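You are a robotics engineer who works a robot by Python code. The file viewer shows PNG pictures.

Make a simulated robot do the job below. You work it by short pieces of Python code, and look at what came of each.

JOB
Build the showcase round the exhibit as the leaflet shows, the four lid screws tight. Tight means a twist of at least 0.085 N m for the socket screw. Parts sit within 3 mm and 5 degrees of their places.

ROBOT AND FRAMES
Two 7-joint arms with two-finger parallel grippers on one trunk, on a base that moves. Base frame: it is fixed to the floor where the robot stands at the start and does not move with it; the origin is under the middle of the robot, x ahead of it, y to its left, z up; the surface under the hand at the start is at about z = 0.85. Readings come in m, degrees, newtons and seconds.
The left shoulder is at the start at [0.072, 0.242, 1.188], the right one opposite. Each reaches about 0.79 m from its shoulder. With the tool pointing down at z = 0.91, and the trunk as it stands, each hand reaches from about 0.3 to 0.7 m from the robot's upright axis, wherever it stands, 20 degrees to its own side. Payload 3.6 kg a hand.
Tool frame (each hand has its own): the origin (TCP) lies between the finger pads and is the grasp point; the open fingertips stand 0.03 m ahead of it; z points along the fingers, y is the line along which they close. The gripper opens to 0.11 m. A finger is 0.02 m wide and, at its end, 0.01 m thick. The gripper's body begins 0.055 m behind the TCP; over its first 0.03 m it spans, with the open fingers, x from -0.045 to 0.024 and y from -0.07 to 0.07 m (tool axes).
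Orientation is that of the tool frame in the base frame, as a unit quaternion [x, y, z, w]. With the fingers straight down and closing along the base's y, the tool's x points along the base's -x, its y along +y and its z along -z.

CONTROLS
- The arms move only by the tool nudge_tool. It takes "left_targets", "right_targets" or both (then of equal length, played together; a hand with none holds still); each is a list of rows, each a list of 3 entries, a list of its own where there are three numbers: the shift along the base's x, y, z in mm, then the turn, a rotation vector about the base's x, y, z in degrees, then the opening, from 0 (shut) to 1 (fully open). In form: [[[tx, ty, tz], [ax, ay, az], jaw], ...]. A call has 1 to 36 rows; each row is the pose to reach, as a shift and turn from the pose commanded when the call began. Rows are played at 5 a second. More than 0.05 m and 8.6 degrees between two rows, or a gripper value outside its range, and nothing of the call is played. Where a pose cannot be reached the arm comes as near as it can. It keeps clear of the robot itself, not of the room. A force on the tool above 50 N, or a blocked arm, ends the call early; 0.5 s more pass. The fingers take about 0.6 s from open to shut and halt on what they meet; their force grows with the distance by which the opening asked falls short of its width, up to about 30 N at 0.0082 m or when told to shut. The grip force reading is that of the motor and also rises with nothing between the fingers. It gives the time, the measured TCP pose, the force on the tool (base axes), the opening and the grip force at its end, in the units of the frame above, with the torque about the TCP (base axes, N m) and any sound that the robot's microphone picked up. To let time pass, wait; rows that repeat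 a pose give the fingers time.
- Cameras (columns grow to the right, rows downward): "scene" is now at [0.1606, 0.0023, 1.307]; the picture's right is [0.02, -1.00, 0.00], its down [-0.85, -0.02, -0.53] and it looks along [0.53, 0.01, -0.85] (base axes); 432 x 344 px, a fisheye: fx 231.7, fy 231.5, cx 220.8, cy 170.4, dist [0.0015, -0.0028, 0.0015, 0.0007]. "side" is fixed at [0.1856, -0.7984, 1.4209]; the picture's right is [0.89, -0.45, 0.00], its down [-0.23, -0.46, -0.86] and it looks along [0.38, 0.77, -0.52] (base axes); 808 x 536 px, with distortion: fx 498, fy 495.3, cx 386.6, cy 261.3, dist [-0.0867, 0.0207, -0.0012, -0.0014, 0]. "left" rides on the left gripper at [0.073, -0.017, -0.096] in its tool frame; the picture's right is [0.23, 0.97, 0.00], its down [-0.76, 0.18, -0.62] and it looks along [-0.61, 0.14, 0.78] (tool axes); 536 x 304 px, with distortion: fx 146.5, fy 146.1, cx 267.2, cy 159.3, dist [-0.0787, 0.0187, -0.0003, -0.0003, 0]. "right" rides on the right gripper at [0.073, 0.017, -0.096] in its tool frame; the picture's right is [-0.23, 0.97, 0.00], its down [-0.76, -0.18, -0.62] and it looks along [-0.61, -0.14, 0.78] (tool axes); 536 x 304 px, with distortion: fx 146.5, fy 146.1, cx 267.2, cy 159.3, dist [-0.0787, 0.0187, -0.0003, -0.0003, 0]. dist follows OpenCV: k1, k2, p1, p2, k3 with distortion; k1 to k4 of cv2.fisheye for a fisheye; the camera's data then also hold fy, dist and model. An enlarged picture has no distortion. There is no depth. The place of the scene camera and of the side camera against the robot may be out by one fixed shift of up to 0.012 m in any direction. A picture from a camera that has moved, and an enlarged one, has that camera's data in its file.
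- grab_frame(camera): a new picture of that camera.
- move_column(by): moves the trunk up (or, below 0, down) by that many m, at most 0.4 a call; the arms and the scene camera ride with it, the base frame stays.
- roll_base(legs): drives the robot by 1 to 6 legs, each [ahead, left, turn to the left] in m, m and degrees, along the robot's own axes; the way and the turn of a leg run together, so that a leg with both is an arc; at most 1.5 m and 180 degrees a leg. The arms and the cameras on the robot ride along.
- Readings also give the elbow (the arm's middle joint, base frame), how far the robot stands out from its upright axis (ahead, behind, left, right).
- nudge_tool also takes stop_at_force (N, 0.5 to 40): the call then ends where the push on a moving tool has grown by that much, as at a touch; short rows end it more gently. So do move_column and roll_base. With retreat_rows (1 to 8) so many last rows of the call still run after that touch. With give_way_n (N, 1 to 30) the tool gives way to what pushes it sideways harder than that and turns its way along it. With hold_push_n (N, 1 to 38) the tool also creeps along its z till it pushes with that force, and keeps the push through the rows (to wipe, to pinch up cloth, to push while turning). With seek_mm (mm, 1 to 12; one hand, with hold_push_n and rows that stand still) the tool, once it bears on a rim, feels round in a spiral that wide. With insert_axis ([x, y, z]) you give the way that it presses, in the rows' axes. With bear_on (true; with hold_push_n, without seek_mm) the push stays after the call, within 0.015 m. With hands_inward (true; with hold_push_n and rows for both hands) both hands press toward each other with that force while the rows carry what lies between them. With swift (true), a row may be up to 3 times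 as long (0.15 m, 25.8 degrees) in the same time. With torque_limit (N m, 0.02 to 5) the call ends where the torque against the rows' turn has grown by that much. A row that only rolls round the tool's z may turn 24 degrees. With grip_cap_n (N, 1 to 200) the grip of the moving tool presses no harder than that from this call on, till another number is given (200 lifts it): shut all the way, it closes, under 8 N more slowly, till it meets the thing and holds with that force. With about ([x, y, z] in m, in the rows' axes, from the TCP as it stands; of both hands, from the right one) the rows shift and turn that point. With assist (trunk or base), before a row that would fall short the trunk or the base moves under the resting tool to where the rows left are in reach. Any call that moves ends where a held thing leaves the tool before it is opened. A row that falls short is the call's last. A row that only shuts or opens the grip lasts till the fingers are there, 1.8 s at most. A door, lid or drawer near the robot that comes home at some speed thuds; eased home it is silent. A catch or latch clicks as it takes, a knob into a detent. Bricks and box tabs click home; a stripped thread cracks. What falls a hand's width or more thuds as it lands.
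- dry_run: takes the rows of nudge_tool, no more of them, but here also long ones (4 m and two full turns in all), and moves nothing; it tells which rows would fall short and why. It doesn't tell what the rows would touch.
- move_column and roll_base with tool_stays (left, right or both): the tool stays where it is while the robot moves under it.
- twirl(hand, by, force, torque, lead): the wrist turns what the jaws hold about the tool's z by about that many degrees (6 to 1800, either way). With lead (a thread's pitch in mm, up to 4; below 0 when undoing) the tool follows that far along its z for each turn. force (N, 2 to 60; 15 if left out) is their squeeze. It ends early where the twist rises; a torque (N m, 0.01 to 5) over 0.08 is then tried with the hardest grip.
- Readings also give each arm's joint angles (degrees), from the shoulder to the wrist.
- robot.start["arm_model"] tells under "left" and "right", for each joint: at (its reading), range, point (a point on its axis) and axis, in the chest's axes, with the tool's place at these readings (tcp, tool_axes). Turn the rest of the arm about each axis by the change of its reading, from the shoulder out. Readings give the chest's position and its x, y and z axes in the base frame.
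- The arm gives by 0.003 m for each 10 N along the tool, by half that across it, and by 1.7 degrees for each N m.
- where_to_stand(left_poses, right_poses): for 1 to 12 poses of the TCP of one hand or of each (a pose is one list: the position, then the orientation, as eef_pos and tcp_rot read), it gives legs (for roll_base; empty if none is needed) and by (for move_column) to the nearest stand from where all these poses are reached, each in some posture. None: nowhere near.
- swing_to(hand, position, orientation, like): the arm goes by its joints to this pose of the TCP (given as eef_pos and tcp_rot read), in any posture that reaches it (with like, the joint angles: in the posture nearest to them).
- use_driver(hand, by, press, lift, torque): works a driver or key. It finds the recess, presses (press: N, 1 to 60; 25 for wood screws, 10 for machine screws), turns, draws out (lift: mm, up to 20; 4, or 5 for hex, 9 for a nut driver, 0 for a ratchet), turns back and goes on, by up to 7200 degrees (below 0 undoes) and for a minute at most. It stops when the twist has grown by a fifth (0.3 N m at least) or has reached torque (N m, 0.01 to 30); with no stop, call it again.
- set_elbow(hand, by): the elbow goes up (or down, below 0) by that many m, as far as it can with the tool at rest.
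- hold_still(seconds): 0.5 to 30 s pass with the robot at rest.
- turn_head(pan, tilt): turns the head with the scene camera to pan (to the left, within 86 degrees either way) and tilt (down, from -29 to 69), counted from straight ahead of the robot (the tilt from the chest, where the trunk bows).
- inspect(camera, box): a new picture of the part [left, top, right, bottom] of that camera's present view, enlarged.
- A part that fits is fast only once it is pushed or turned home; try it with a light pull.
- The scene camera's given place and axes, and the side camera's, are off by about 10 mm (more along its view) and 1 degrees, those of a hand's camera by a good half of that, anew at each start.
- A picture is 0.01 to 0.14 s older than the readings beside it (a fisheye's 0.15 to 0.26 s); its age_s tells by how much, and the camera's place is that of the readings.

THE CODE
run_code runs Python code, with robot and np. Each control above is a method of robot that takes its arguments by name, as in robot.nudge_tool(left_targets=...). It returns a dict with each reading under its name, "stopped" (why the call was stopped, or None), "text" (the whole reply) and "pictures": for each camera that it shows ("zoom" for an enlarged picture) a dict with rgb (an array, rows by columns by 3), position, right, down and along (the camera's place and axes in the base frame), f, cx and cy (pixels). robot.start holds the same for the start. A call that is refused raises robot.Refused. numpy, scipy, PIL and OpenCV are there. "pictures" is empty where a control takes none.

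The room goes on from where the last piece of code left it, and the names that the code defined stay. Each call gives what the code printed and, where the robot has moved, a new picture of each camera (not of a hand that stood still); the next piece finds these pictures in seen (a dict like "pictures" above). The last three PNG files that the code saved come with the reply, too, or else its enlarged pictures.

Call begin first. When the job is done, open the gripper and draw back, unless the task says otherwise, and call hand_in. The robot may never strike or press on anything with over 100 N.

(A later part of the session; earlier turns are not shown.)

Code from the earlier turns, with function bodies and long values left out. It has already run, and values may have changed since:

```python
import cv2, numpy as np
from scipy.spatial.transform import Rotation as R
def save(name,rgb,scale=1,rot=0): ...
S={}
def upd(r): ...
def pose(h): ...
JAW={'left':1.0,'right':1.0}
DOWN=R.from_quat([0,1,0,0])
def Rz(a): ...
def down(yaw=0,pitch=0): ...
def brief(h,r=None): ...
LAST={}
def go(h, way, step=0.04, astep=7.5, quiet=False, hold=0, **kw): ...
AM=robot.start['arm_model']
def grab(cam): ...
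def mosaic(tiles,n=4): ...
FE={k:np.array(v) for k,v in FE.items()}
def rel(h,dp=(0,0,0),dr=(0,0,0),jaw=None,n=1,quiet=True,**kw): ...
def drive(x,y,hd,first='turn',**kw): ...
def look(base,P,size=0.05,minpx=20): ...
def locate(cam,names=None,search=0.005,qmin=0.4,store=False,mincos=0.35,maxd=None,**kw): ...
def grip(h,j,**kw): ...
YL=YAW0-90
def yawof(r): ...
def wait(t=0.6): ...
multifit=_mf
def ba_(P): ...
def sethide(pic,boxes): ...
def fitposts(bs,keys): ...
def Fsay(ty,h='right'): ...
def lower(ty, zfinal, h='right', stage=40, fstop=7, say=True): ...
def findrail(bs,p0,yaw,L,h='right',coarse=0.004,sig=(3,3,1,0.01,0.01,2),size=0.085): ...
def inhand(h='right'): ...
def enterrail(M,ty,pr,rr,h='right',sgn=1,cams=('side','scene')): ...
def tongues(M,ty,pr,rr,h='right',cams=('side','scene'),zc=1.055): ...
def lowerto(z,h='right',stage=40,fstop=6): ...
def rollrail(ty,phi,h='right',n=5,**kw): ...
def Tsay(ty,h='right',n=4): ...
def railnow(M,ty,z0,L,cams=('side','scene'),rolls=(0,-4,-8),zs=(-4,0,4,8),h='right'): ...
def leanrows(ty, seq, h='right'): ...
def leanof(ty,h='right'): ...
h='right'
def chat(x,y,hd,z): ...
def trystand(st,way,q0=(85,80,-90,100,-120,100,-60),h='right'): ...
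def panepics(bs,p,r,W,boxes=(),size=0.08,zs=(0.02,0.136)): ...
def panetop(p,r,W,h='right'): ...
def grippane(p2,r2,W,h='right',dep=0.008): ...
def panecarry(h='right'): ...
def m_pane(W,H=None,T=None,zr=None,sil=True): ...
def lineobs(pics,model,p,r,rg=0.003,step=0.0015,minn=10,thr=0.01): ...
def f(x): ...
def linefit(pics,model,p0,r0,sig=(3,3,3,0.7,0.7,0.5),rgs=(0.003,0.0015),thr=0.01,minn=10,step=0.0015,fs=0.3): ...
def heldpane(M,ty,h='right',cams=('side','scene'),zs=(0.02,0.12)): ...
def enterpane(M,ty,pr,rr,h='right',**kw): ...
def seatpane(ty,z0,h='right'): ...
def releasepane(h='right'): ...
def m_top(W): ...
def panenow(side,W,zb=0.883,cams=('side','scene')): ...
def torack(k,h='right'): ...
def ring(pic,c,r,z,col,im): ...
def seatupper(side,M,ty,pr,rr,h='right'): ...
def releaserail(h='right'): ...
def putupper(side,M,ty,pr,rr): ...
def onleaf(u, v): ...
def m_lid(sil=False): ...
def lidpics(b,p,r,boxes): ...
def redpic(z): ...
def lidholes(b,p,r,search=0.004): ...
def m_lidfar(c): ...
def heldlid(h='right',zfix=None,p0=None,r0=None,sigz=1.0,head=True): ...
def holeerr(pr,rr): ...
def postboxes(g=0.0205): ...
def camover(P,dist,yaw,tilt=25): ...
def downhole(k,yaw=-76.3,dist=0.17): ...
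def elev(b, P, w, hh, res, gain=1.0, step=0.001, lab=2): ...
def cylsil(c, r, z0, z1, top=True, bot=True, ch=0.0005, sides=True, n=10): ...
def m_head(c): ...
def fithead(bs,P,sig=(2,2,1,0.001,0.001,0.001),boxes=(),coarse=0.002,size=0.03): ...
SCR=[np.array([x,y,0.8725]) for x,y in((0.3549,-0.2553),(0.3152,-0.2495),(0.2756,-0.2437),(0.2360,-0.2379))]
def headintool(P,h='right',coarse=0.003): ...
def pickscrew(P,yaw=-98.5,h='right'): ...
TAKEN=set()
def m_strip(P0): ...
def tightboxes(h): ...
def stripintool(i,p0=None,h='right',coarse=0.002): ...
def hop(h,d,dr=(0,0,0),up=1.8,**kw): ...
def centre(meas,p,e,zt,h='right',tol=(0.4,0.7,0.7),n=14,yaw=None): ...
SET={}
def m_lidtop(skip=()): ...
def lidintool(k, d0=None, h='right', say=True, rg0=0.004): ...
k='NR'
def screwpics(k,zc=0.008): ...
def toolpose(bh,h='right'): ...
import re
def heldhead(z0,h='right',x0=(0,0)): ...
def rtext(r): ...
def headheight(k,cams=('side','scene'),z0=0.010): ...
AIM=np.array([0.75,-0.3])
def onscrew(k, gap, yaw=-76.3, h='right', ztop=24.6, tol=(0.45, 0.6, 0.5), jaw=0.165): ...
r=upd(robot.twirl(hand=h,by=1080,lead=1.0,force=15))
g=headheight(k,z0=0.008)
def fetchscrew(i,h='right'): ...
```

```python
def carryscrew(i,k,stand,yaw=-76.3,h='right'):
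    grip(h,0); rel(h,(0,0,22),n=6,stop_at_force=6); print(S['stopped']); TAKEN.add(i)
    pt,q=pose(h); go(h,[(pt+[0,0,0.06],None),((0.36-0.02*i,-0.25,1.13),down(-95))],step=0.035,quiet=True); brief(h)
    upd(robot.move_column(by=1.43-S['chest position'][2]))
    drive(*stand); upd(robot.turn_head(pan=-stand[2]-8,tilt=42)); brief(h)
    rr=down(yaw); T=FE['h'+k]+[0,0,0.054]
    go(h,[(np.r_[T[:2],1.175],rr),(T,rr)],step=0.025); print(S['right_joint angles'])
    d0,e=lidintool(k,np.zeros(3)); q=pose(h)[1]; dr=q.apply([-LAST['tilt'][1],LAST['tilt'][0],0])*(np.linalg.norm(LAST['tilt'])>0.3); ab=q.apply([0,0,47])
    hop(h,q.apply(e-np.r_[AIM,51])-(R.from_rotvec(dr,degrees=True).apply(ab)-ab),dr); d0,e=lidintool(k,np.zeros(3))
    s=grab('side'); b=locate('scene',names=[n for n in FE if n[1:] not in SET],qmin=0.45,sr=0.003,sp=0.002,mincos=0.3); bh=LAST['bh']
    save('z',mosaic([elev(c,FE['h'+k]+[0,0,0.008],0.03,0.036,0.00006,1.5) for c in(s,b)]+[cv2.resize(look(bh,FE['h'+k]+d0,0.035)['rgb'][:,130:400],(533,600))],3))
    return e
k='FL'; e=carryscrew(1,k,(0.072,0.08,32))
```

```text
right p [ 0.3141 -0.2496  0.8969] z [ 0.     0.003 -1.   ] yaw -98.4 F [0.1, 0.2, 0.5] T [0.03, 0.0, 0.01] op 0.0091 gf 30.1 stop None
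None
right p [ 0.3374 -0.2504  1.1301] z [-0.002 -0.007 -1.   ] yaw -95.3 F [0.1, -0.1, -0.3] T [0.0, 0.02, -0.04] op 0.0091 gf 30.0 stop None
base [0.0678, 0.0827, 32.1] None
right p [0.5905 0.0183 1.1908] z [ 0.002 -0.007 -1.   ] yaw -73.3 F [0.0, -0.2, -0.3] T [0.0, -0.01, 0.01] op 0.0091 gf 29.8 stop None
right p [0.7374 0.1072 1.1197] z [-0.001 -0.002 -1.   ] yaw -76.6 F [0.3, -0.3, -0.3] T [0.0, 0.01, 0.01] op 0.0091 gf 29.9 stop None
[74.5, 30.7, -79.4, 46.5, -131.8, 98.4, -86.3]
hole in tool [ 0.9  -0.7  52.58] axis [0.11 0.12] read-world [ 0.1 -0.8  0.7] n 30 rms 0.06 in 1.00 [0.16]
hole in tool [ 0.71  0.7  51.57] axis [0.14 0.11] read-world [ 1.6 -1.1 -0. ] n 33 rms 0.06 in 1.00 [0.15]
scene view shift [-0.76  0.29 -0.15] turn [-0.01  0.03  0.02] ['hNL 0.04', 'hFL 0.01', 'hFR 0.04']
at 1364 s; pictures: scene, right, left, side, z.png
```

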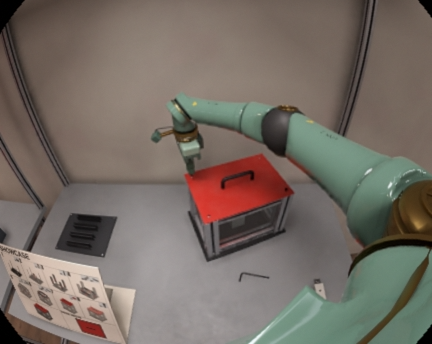

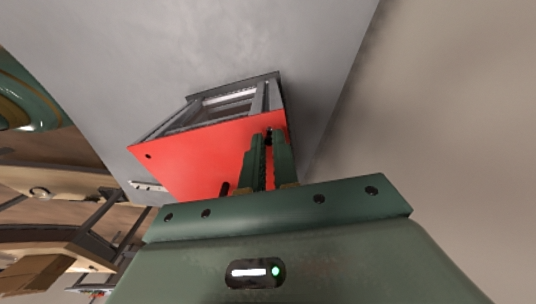

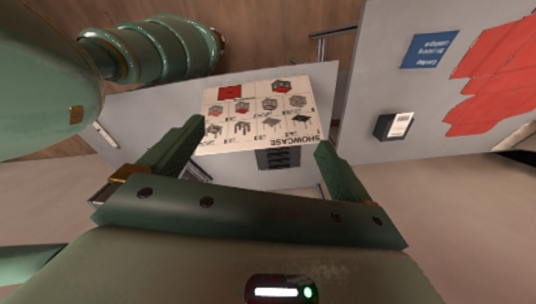

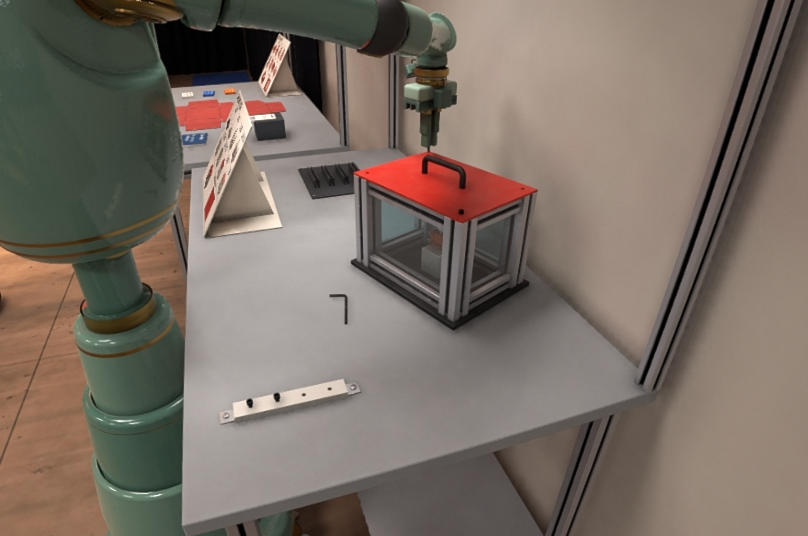

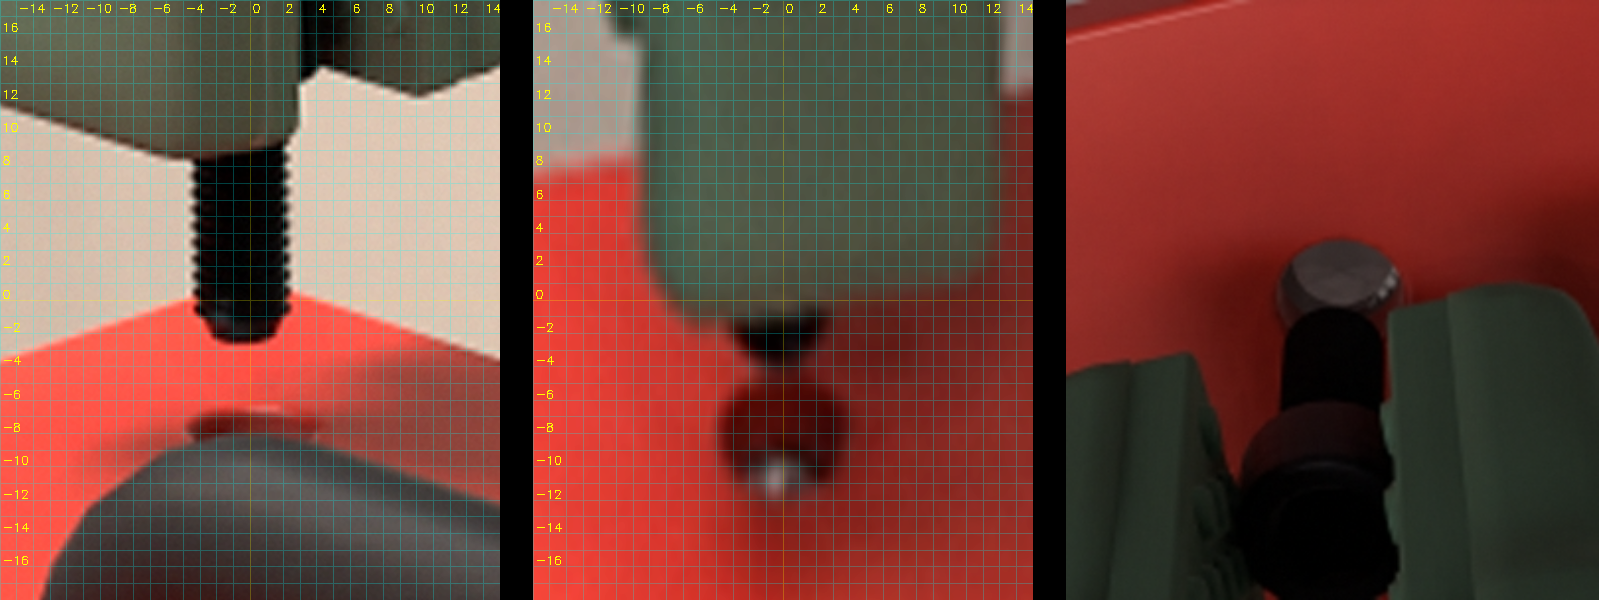

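```python
def insertscrew(k,e,h='right'):
    q=pose(h)[1]
    for zt in(47.5,42.5):
        rel(h,q.apply([(e[0]-AIM[0])*0.8,(e[1]-AIM[1])*0.8,e[2]-zt]),n=5,stop_at_force=3); st=S['stopped']; d0,e=lidintool(k,np.zeros(3))
        if st: print('STOP',st); Fsay(YL); return False,e
    rel(h,q.apply([(e[0]-AIM[0])*0.7,(e[1]-AIM[1])*0.7,e[2]-38.5]),n=5,stop_at_force=3); print(S['stopped']); d0,e=lidintool(k,np.zeros(3))
    rel(h,q.apply([(e[0]-AIM[0])*0.5,(e[1]-AIM[1])*0.5,e[2]-33.0]),n=10,stop_at_force=3.5); st=S['stopped']; Fsay(YL); d0,e=lidintool(k,np.zeros(3)); print(bool(st))
    return e[2]<36.6,e
ok,e=insertscrew(k,e); print(ok); screwpics(k,0.004)
```

```text
hole in tool [ 2.34 -0.6  47.74] axis [0.03 0.1 ] read-world [-0.   0.4 -0.3] n 35 rms 0.17 in 0.86 [0.05]
hole in tool [-0.24  0.24 42.19] axis [0.16 0.13] read-world [ 1.6  0.5 -0.1] n 42 rms 0.03 in 0.98 [0.12]
stopped in row 5 (right hand): the force on the tool changed by as much as was asked; the commanded pose now lies on the row's line, as far along as the tool got
hole in tool [-0.25 -0.99 40.31] axis [0.15 0.14] read-world [ 1.8 -1.   0.6] n 39 rms 0.05 in 1.00 [0.12]
F along/across/up [ 1.01 -0.24  1.45] T [-0.01 -0.01 -0.02]
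hole in tool [-0.26 -0.63 40.31] axis [0.17 0.14] read-world [ 1.8 -0.9  0.6] n 40 rms 0.04 in 1.00 [0.12]
True
False
at 1372 s; pictures: scene, right, side, z.png
```

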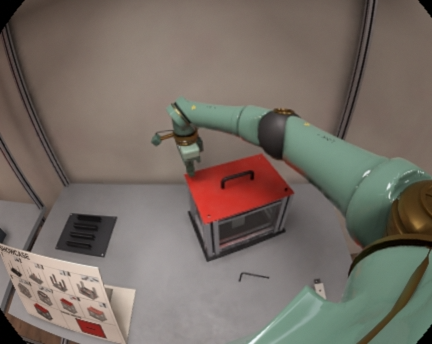

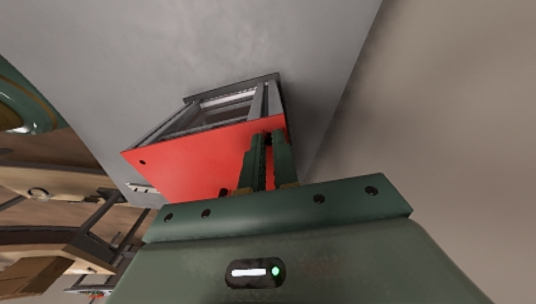

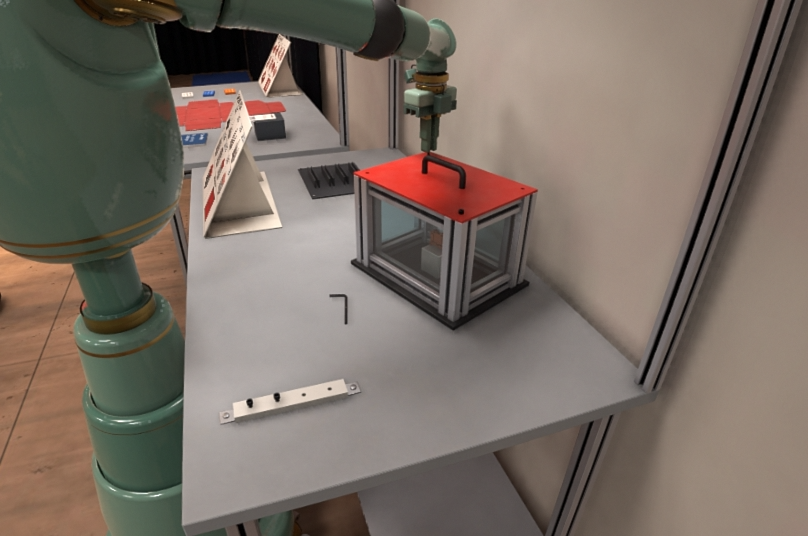

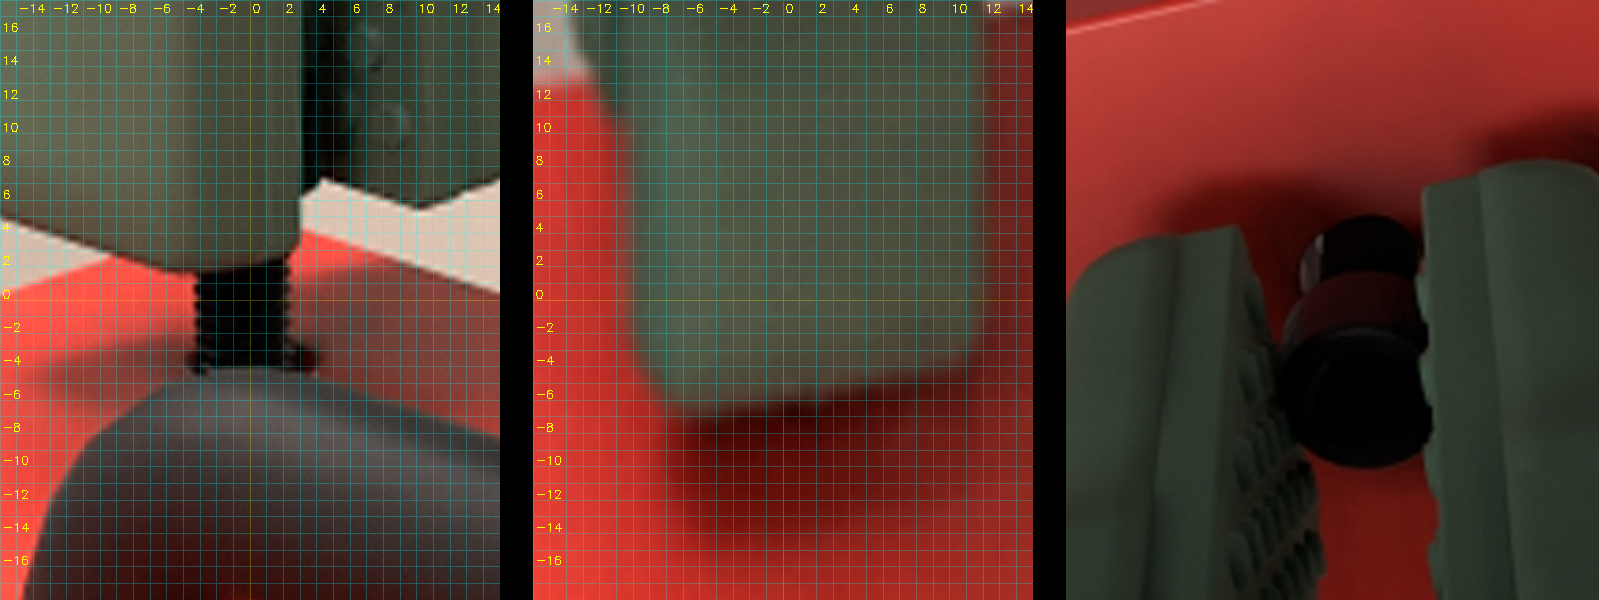

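```python
def retry(k,e,h='right'):
    q=pose(h)[1]
    for j in range(5):
        hop(h,q.apply([(e[0]-AIM[0])*0.85,(e[1]-AIM[1])*0.85,e[2]-41.6]),up=1.2); d0,e=lidintool(k,np.zeros(3),rg0=0.003)
        if np.abs(e[:2]-AIM).max()<0.4: break
    rel(h,q.apply([(e[0]-AIM[0])*0.5,(e[1]-AIM[1])*0.5,e[2]-33.0]),n=16,stop_at_force=3.5); st=S['stopped']; Fsay(YL); d0,e=lidintool(k,np.zeros(3),rg0=0.003); print(bool(st))
    return e[2]<36.6,e
ok,e=retry(k,e); print(ok); screwpics(k,0.004)
```

```text
hole in tool [ 1.05  0.39 41.46] axis [0.1  0.17] read-world [0.6 0.2 0.8] n 40 rms 0.04 in 1.00 [0.13]
hole in tool [ 0.4  -0.55 41.92] axis [0.09 0.05] read-world [ 1.2 -0.4 -0.4] n 40 rms 0.05 in 1.00 [0.16]
F along/across/up [ 0.26 -0.16  0.87] T [-0.06 -0.05  0.01]
hole in tool [ 0.31 -0.64 40.13] axis [0.08 0.15] read-world [ 1.1 -0.8 -0.7] n 40 rms 0.04 in 1.00 [0.13]
True
False
at 1377 s; pictures: scene, side, z.png
```

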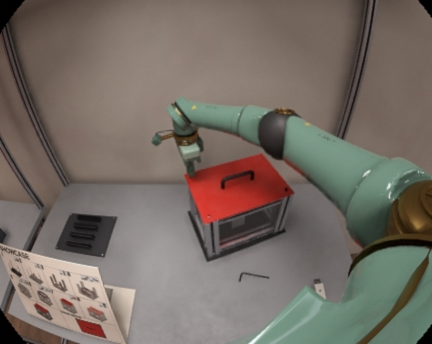

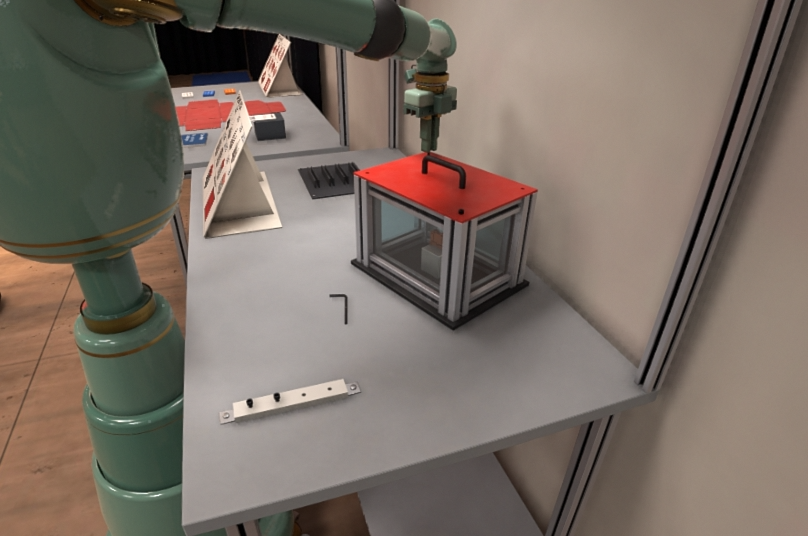

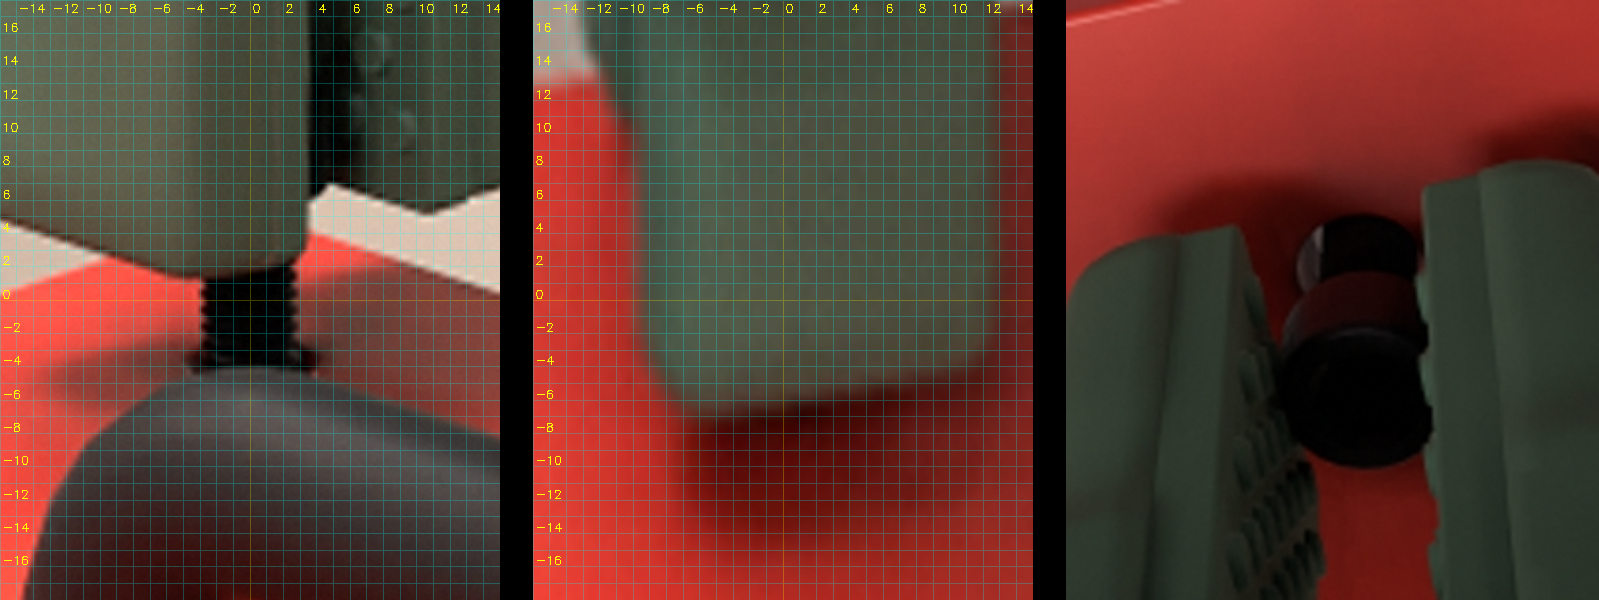

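```python
AIM0=AIM.copy(); AIM=np.array([1.15,0.05])
ok,e=retry(k,e); print(ok); screwpics(k,0.004)
```

```text
hole in tool [ 1.   -0.77 41.69] axis [0.14 0.12] read-world [ 1.4 -0.8  0.3] n 40 rms 0.06 in 1.00 [0.1]
hole in tool [ 2.9   0.11 42.19] axis [0.08 0.05] read-world [-0.5 -0.   0.5] n 35 rms 0.21 in 0.80 [0.03]
hole in tool [ 0.37  0.53 41.52] axis [0.1  0.16] read-world [ 0.2 -1.4 -0.5] n 41 rms 0.04 in 1.00 [0.12]
hole in tool [ 0.93  0.08 41.41] axis [0.16 0.14] read-world [1.1 0.4 0.2] n 42 rms 0.05 in 0.98 [0.13]
F along/across/up [ 1.79  1.34 -1.04] T [ 0.04 -0.06  0.01]
hole in tool [ 1.1  -0.34 34.89] axis [0.19 0.11] read-world [ 1.2 -0.8  0.6] n 40 rms 0.05 in 1.00 [0.12]
True
True
at 1387 s; pictures: scene, right, side, z.png
```

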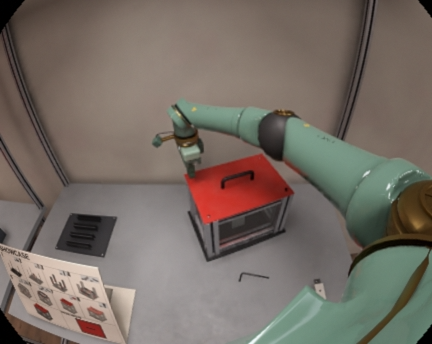

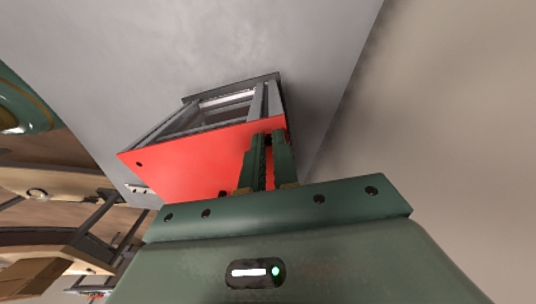

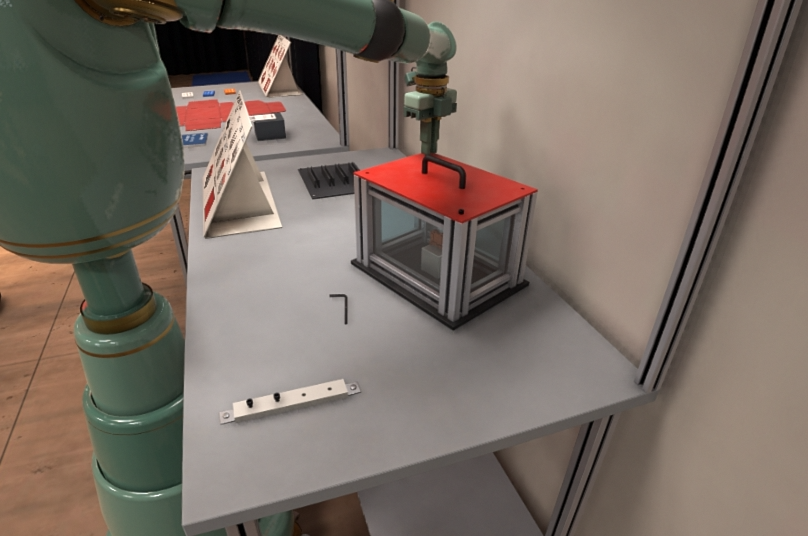

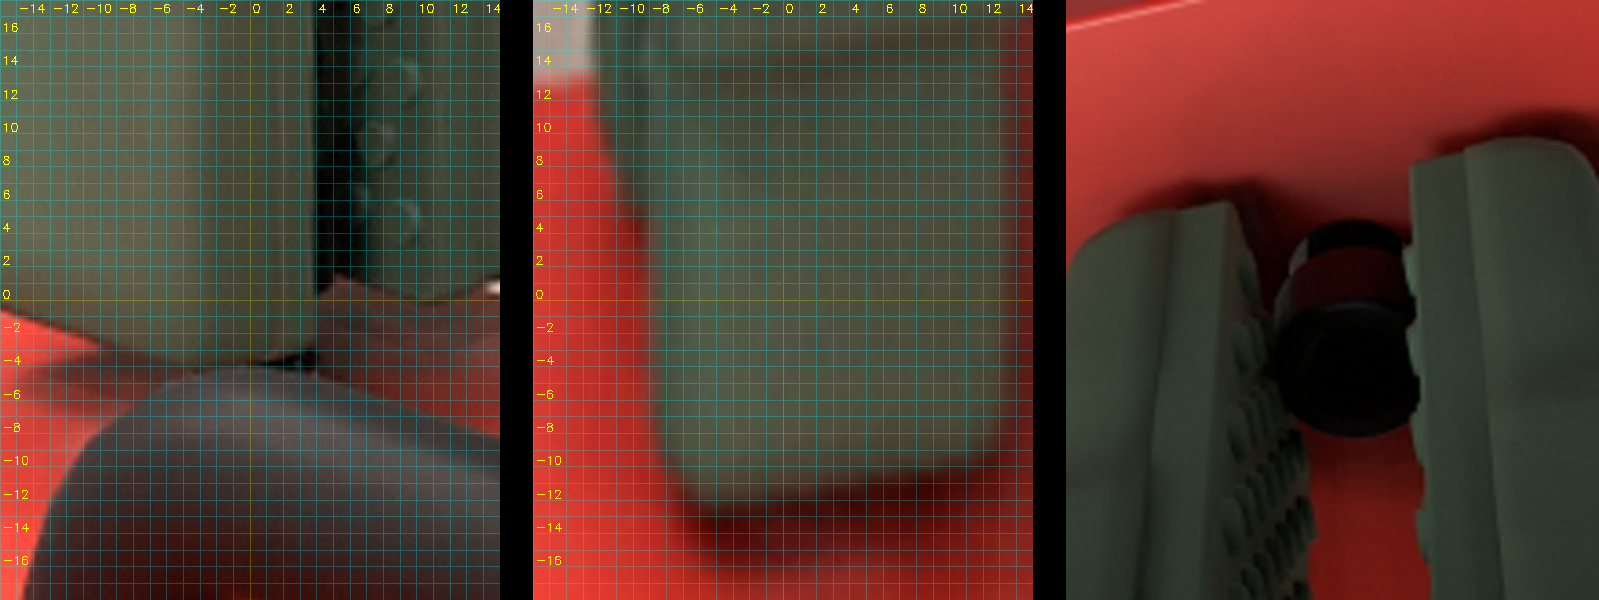

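```python
_lid0=lidintool
def lidintool(k,d0=None,h='right',say=True,rg0=0.003):
    best=None; q=pose(h)[1]
    for dx in(0,-2.0,2.0):
        d,e=_lid0(k,q.apply([dx/1000,0,0]),h,False,rg0); sc=(np.abs(LAST['e'])<0.3).mean()+0.002*len(LAST['e'])
        if best is None or sc>best[0]: best=(sc,d,e,dict(tilt=LAST['tilt'],ims=LAST['ims'],e=LAST['e'],eh=LAST['eh'],bh=LAST['bh']))
        if (np.abs(LAST['e'])<0.3).mean()>0.93: break
    sc,d,e,L_=best; LAST.update(L_)
    if say: print('hole in tool',np.round(e,2),'axis',np.round(LAST['tilt'],2),'n',len(LAST['e']),'in %.2f'%(np.abs(LAST['e'])<0.3).mean())
    return d,e
r=upd(robot.twirl(hand=h,by=1260,lead=1.0,force=15)); print(rtext(r),r['stopped']); JAW[h]=S[h+'_opening']/0.11; brief(h); print(S['right_joint angles'])
rel(h,(0,0,25),n=3); g=headheight(k,z0=0.008); save('z',mosaic(LAST['hp'],2))
```

```text
['fingers rolled: 1260.0', 'strokes: 8'] None
right p [0.7373 0.1074 1.0986] z [ 0.01  0.01 -1.  ] yaw 102.5 F [-0.3, 0.3, -0.4] T [0.01, 0.0, -0.01] op 0.0167 gf 0.0 stop None
[75.4, 30.7, -87.6, 45.7, -122.7, 90.4, 98.1]
FL head top 7.69 above the lid, gap 1.69 [-0.06  0.04] [0.95]
at 1451 s; pictures: scene, right, side, z.png
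```

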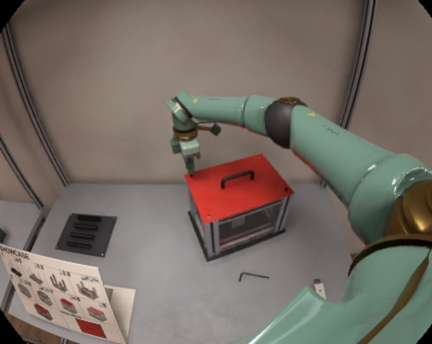

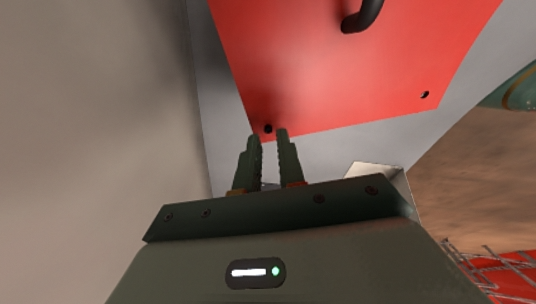

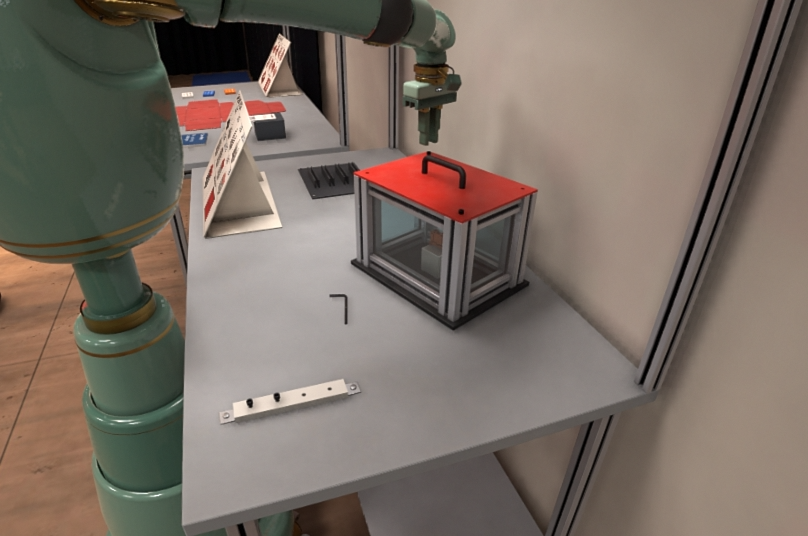

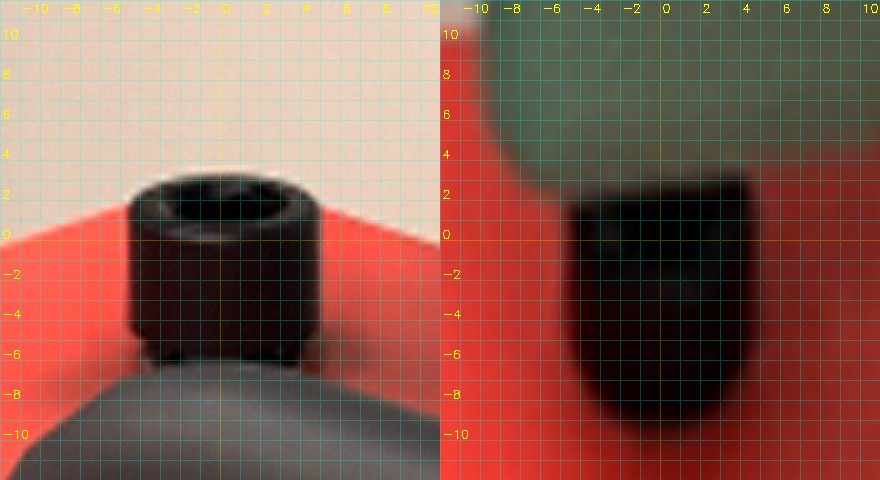

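```python
SET['FL']=g; AIM=AIM0.copy()
e=fetchscrew(2); EP=e
if np.abs(e-np.r_[AIM,24.3]).max()<0.6:
    k='NL'; e=carryscrew(2,k,(0.072,0.08,28))
```

```text
base [-0.1386, -0.0009, 10.1] None
[60.4, 55.9, -100.2, 99.2, -135.3, 68.5, -37.7]
head in tool [ 0.52 -0.83 36.79] [1.0, 1.0, 0.89, 0.8] read vs world [ 0.1 -0.   1.7] [ 0.05  0.07 -0.03]
head in tool [ 0.93 -0.08 25.18] [1.0, 1.0, 0.84, 1.0] read vs world [ 0.2 -0.9 -0. ] [ 0.04  0.06 -0.03]
head in tool [ 1.35 -0.9  23.73] [1.0, 1.0, 0.73, 0.89] read vs world [-0.   0.7  1.4] [ 0.03  0.07 -0.06]
head in tool [ 0.89 -0.33 25.39] [1.0, 1.0, 0.76, 0.84] read vs world [-0.1  1.3  0.4] [ 0.04  0.08 -0.1 ]
head in tool [ 0.35  0.5  23.93] [1.0, 1.0, 0.99, 1.0] read vs world [-0.   0.6  0. ] [ 0.04  0.06 -0.16]
head in tool [ 1.53 -0.54 23.23] [1.0, 0.88, 0.57, 0.27] read vs world [0. 0. 0.] [0. 0. 0.]
head in tool [ 0.6   0.25 24.81] [1.0, 1.0, 0.86, 0.87] read vs world [-0.3  0.3  0.7] [ 0.05  0.09 -0.03]
head in tool [ 1.19 -0.4  24.67] [1.0, 1.0, 0.8, 0.89] read vs world [0.6 0.9 1.4] [ 0.03  0.03 -0.13]
head in tool [ 0.57 -0.39 24.53] [1.0, 1.0, 0.87, 0.82] read vs world [1.1 0.7 1.2] [ 0.03  0.08 -0.03]
right p [ 0.2754 -0.2435  0.8975] z [ 0.     0.003 -1.   ] yaw -98.6 F [-0.5, -0.3, -0.5] T [0.04, -0.01, -0.03] op 0.0092 gf 30.2 stop None
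None
right p [ 0.3198 -0.2522  1.1289] z [-0.002 -0.004 -1.   ] yaw -94.6 F [-0.3, 0.3, 0.0] T [-0.01, 0.0, 0.0] op 0.0092 gf 30.2 stop None
base [0.0705, 0.0798, 27.6] None
right p [ 0.5855 -0.0197  1.1907] z [ 0.003 -0.005 -1.   ] yaw -76.9 F [-0.3, 0.1, -0.2] T [0.02, 0.03, 0.01] op 0.0092 gf 29.9 stop None
right p [0.5711 0.0666 1.1191] z [ 0.001  0.002 -1.   ] yaw -76.4 F [-0.2, 0.3, 0.2] T [0.01, 0.02, 0.0] op 0.0092 gf 30.4 stop None
[73.0, 48.2, -87.9, 101.4, -133.8, 97.6, -51.6]
hole in tool [ 1.37  0.2  53.32] axis [-0.05 -0.  ] n 43 in 1.00
hole in tool [ 0.59 -0.58 50.94] axis [-0.07 -0.06] n 42 in 1.00
scene view shift [-0.24  0.03 -0.29] turn [ 0.01  0.04 -0.  ] ['hFR 0.01']
at 1491 s; pictures: scene, right, left, side, m.png, z.png
```

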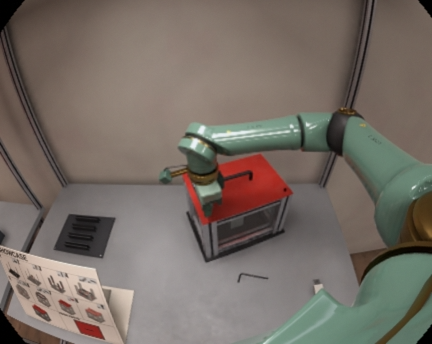

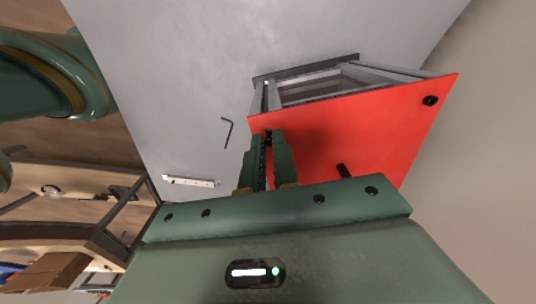

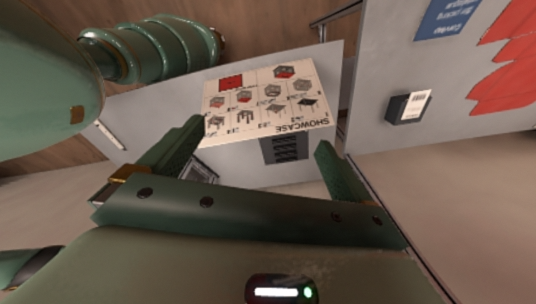

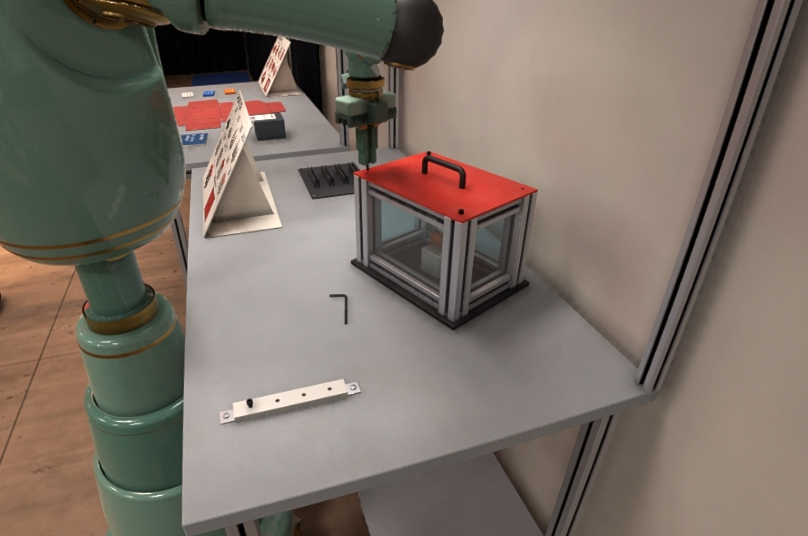

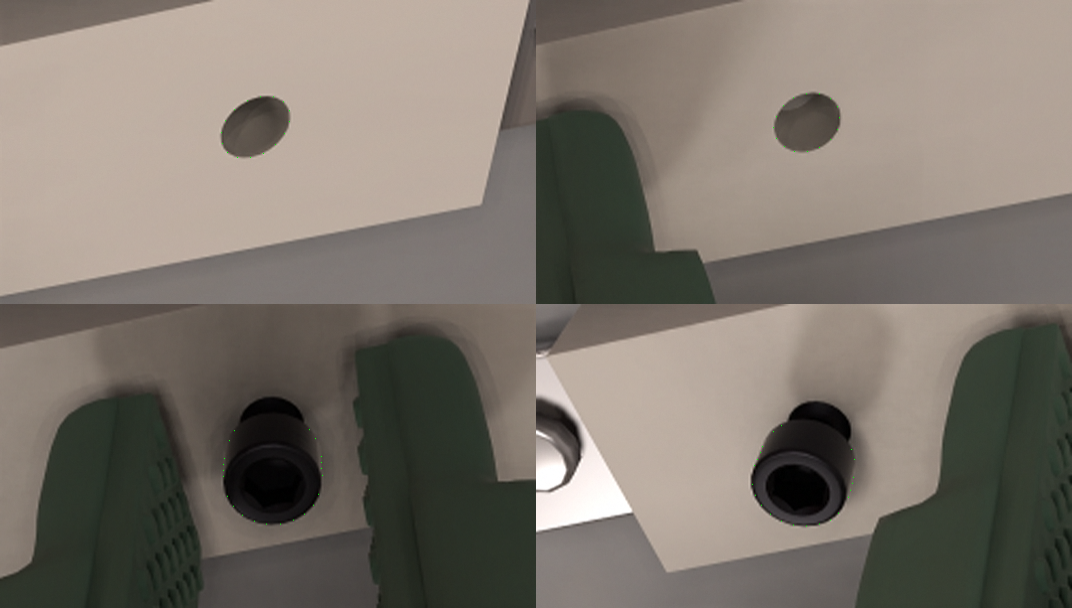

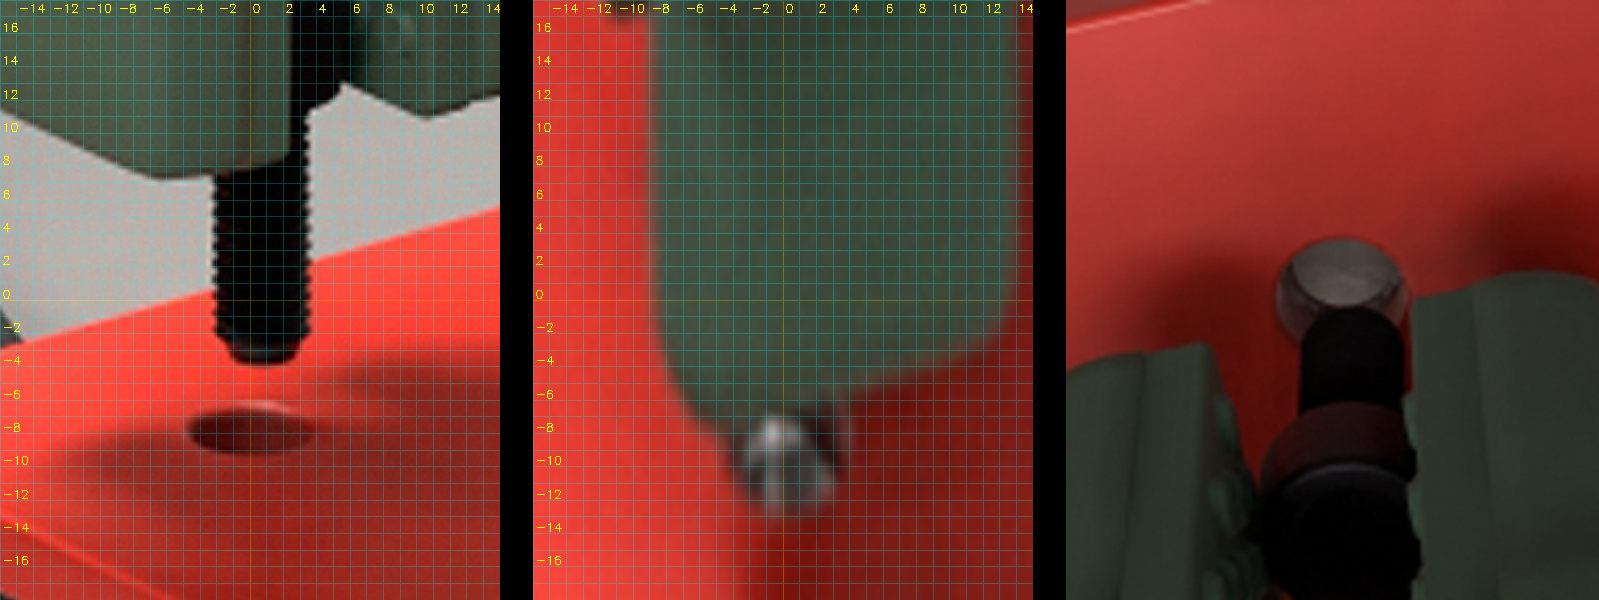

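```python
AIM=np.array([0.7,0.0]); q=pose(h)[1]
rel(h,q.apply([(e[0]-AIM[0])*0.8,(e[1]-AIM[1])*0.8,e[2]-42.5]),n=8,stop_at_force=3); print(S['stopped']); d0,e=lidintool(k)
def retry(k,e,h='right',tol=0.33):
    q=pose(h)[1]
    for j in range(7):
        if np.abs(e[:2]-AIM).max()<tol and 41.0<e[2]<43.2: break
        g=0.8 if j==0 else 0.55
        hop(h,q.apply([(e[0]-AIM[0])*g,(e[1]-AIM[1])*g,(e[2]-42.0)*0.8]),up=1.2); d0,e=lidintool(k)
    rel(h,q.apply([(e[0]-AIM[0])*0.4,(e[1]-AIM[1])*0.4,e[2]-33.0]),n=16,stop_at_force=3.5); st=S['stopped']; Fsay(YL); d0,e=lidintool(k); print(bool(st))
    return e[2]<36.6,e
ok,e=retry(k,e); print(ok); screwpics(k,0.004)
```

```text
None
hole in tool [-0.2  -0.11 42.07] axis [-0.01 -0.05] n 43 in 1.00
hole in tool [ 0.43 -0.31 42.87] axis [-0.06  0.01] n 44 in 1.00
F along/across/up [-1.12  0.12  0.8 ] T [ 0.02  0.01 -0.01]
hole in tool [ 0.4  -0.39 35.86] axis [-0.08 -0.04] n 45 in 1.00
True
True
at 1499 s; pictures: scene, right, side, z.png
```

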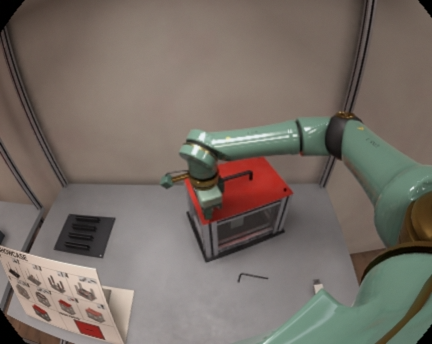

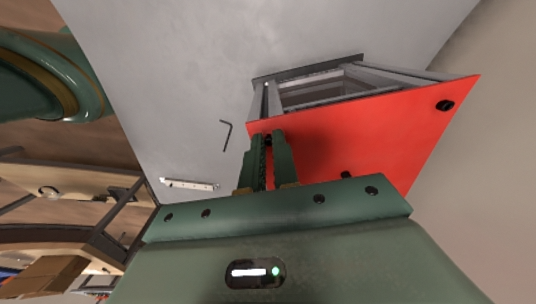

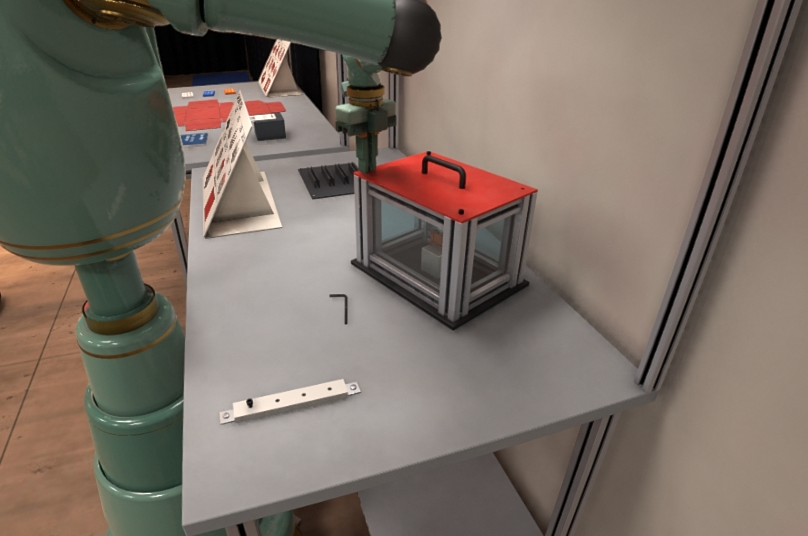

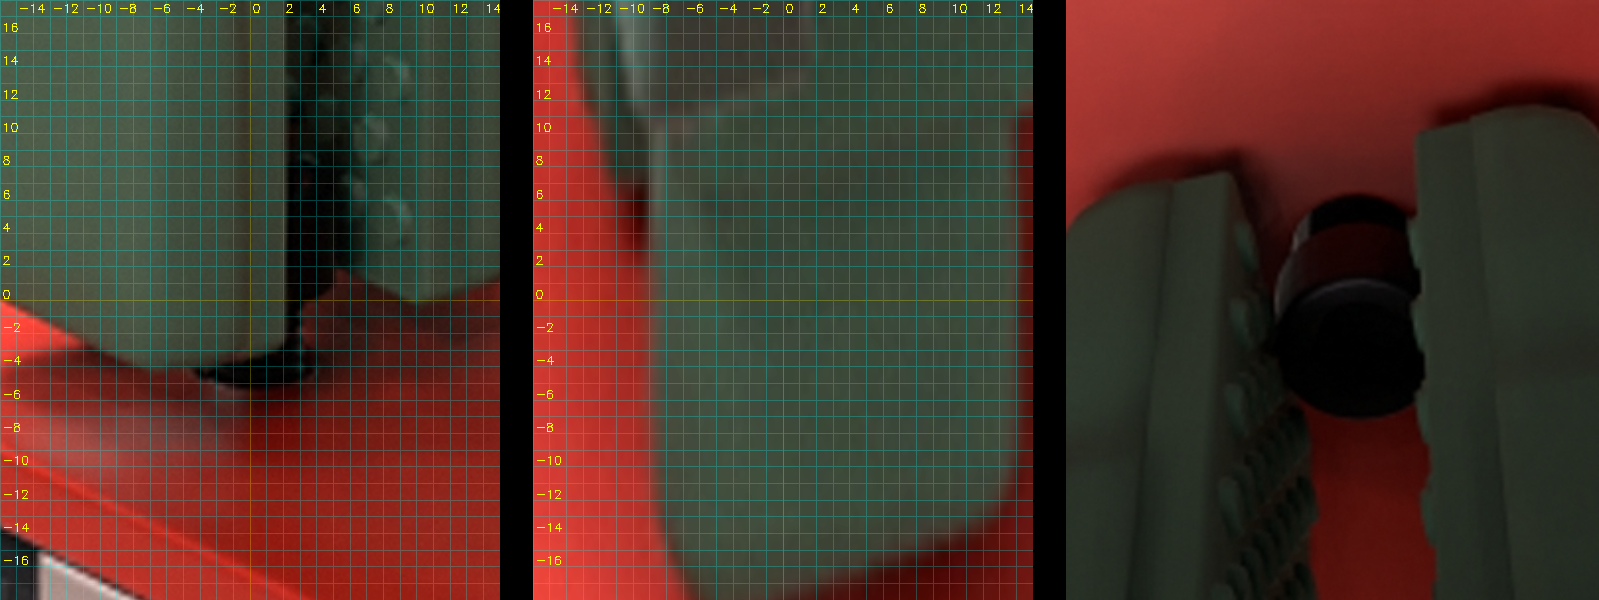

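```python
print(AM['right']['range'])
t0=S['clock']; r=upd(robot.twirl(hand=h,by=90,lead=1.0,force=15)); print(rtext(r),r['stopped'],S['clock']-t0); JAW[h]=S[h+'_opening']/0.11; brief(h); print(S['right_joint angles'])
def rollback(yaw,h='right'):
    y0=yawof(pose(h)[1]*DOWN.inv()); dy=(yaw-y0+90)%360-90; rel(h,(0,0,0),(0,0,dy),n=int(abs(dy)/8.3)+1)
rollback(-76.3); d0,e=lidintool(k)
```

```text
[[-66.0, 170.0], [-23.0, 147.0], [-147.0, 147.0], [2.0, 144.0], [-164.0, 164.0], [-164.0, 164.0], [-172.0, 172.0]]
['fingers rolled: 90.0', 'strokes: 2'] None 5.900000000000091
right p [0.5715 0.0686 1.1013] z [ 0.    -0.004 -1.   ] yaw -166.4 F [0.6, 0.5, -0.6] T [-0.02, 0.01, 0.03] op 0.0165 gf 0.1 stop None
[63.4, 46.7, -77.5, 99.8, -142.1, 103.4, 33.6]
hole in tool [ 0.83 -0.12 36.21] axis [0.01 0.01] n 43 in 1.00
at 1508 s; pictures: scene, right, side, 4233_zoom.png, 4234_zoom.png, 4235_zoom.png
```

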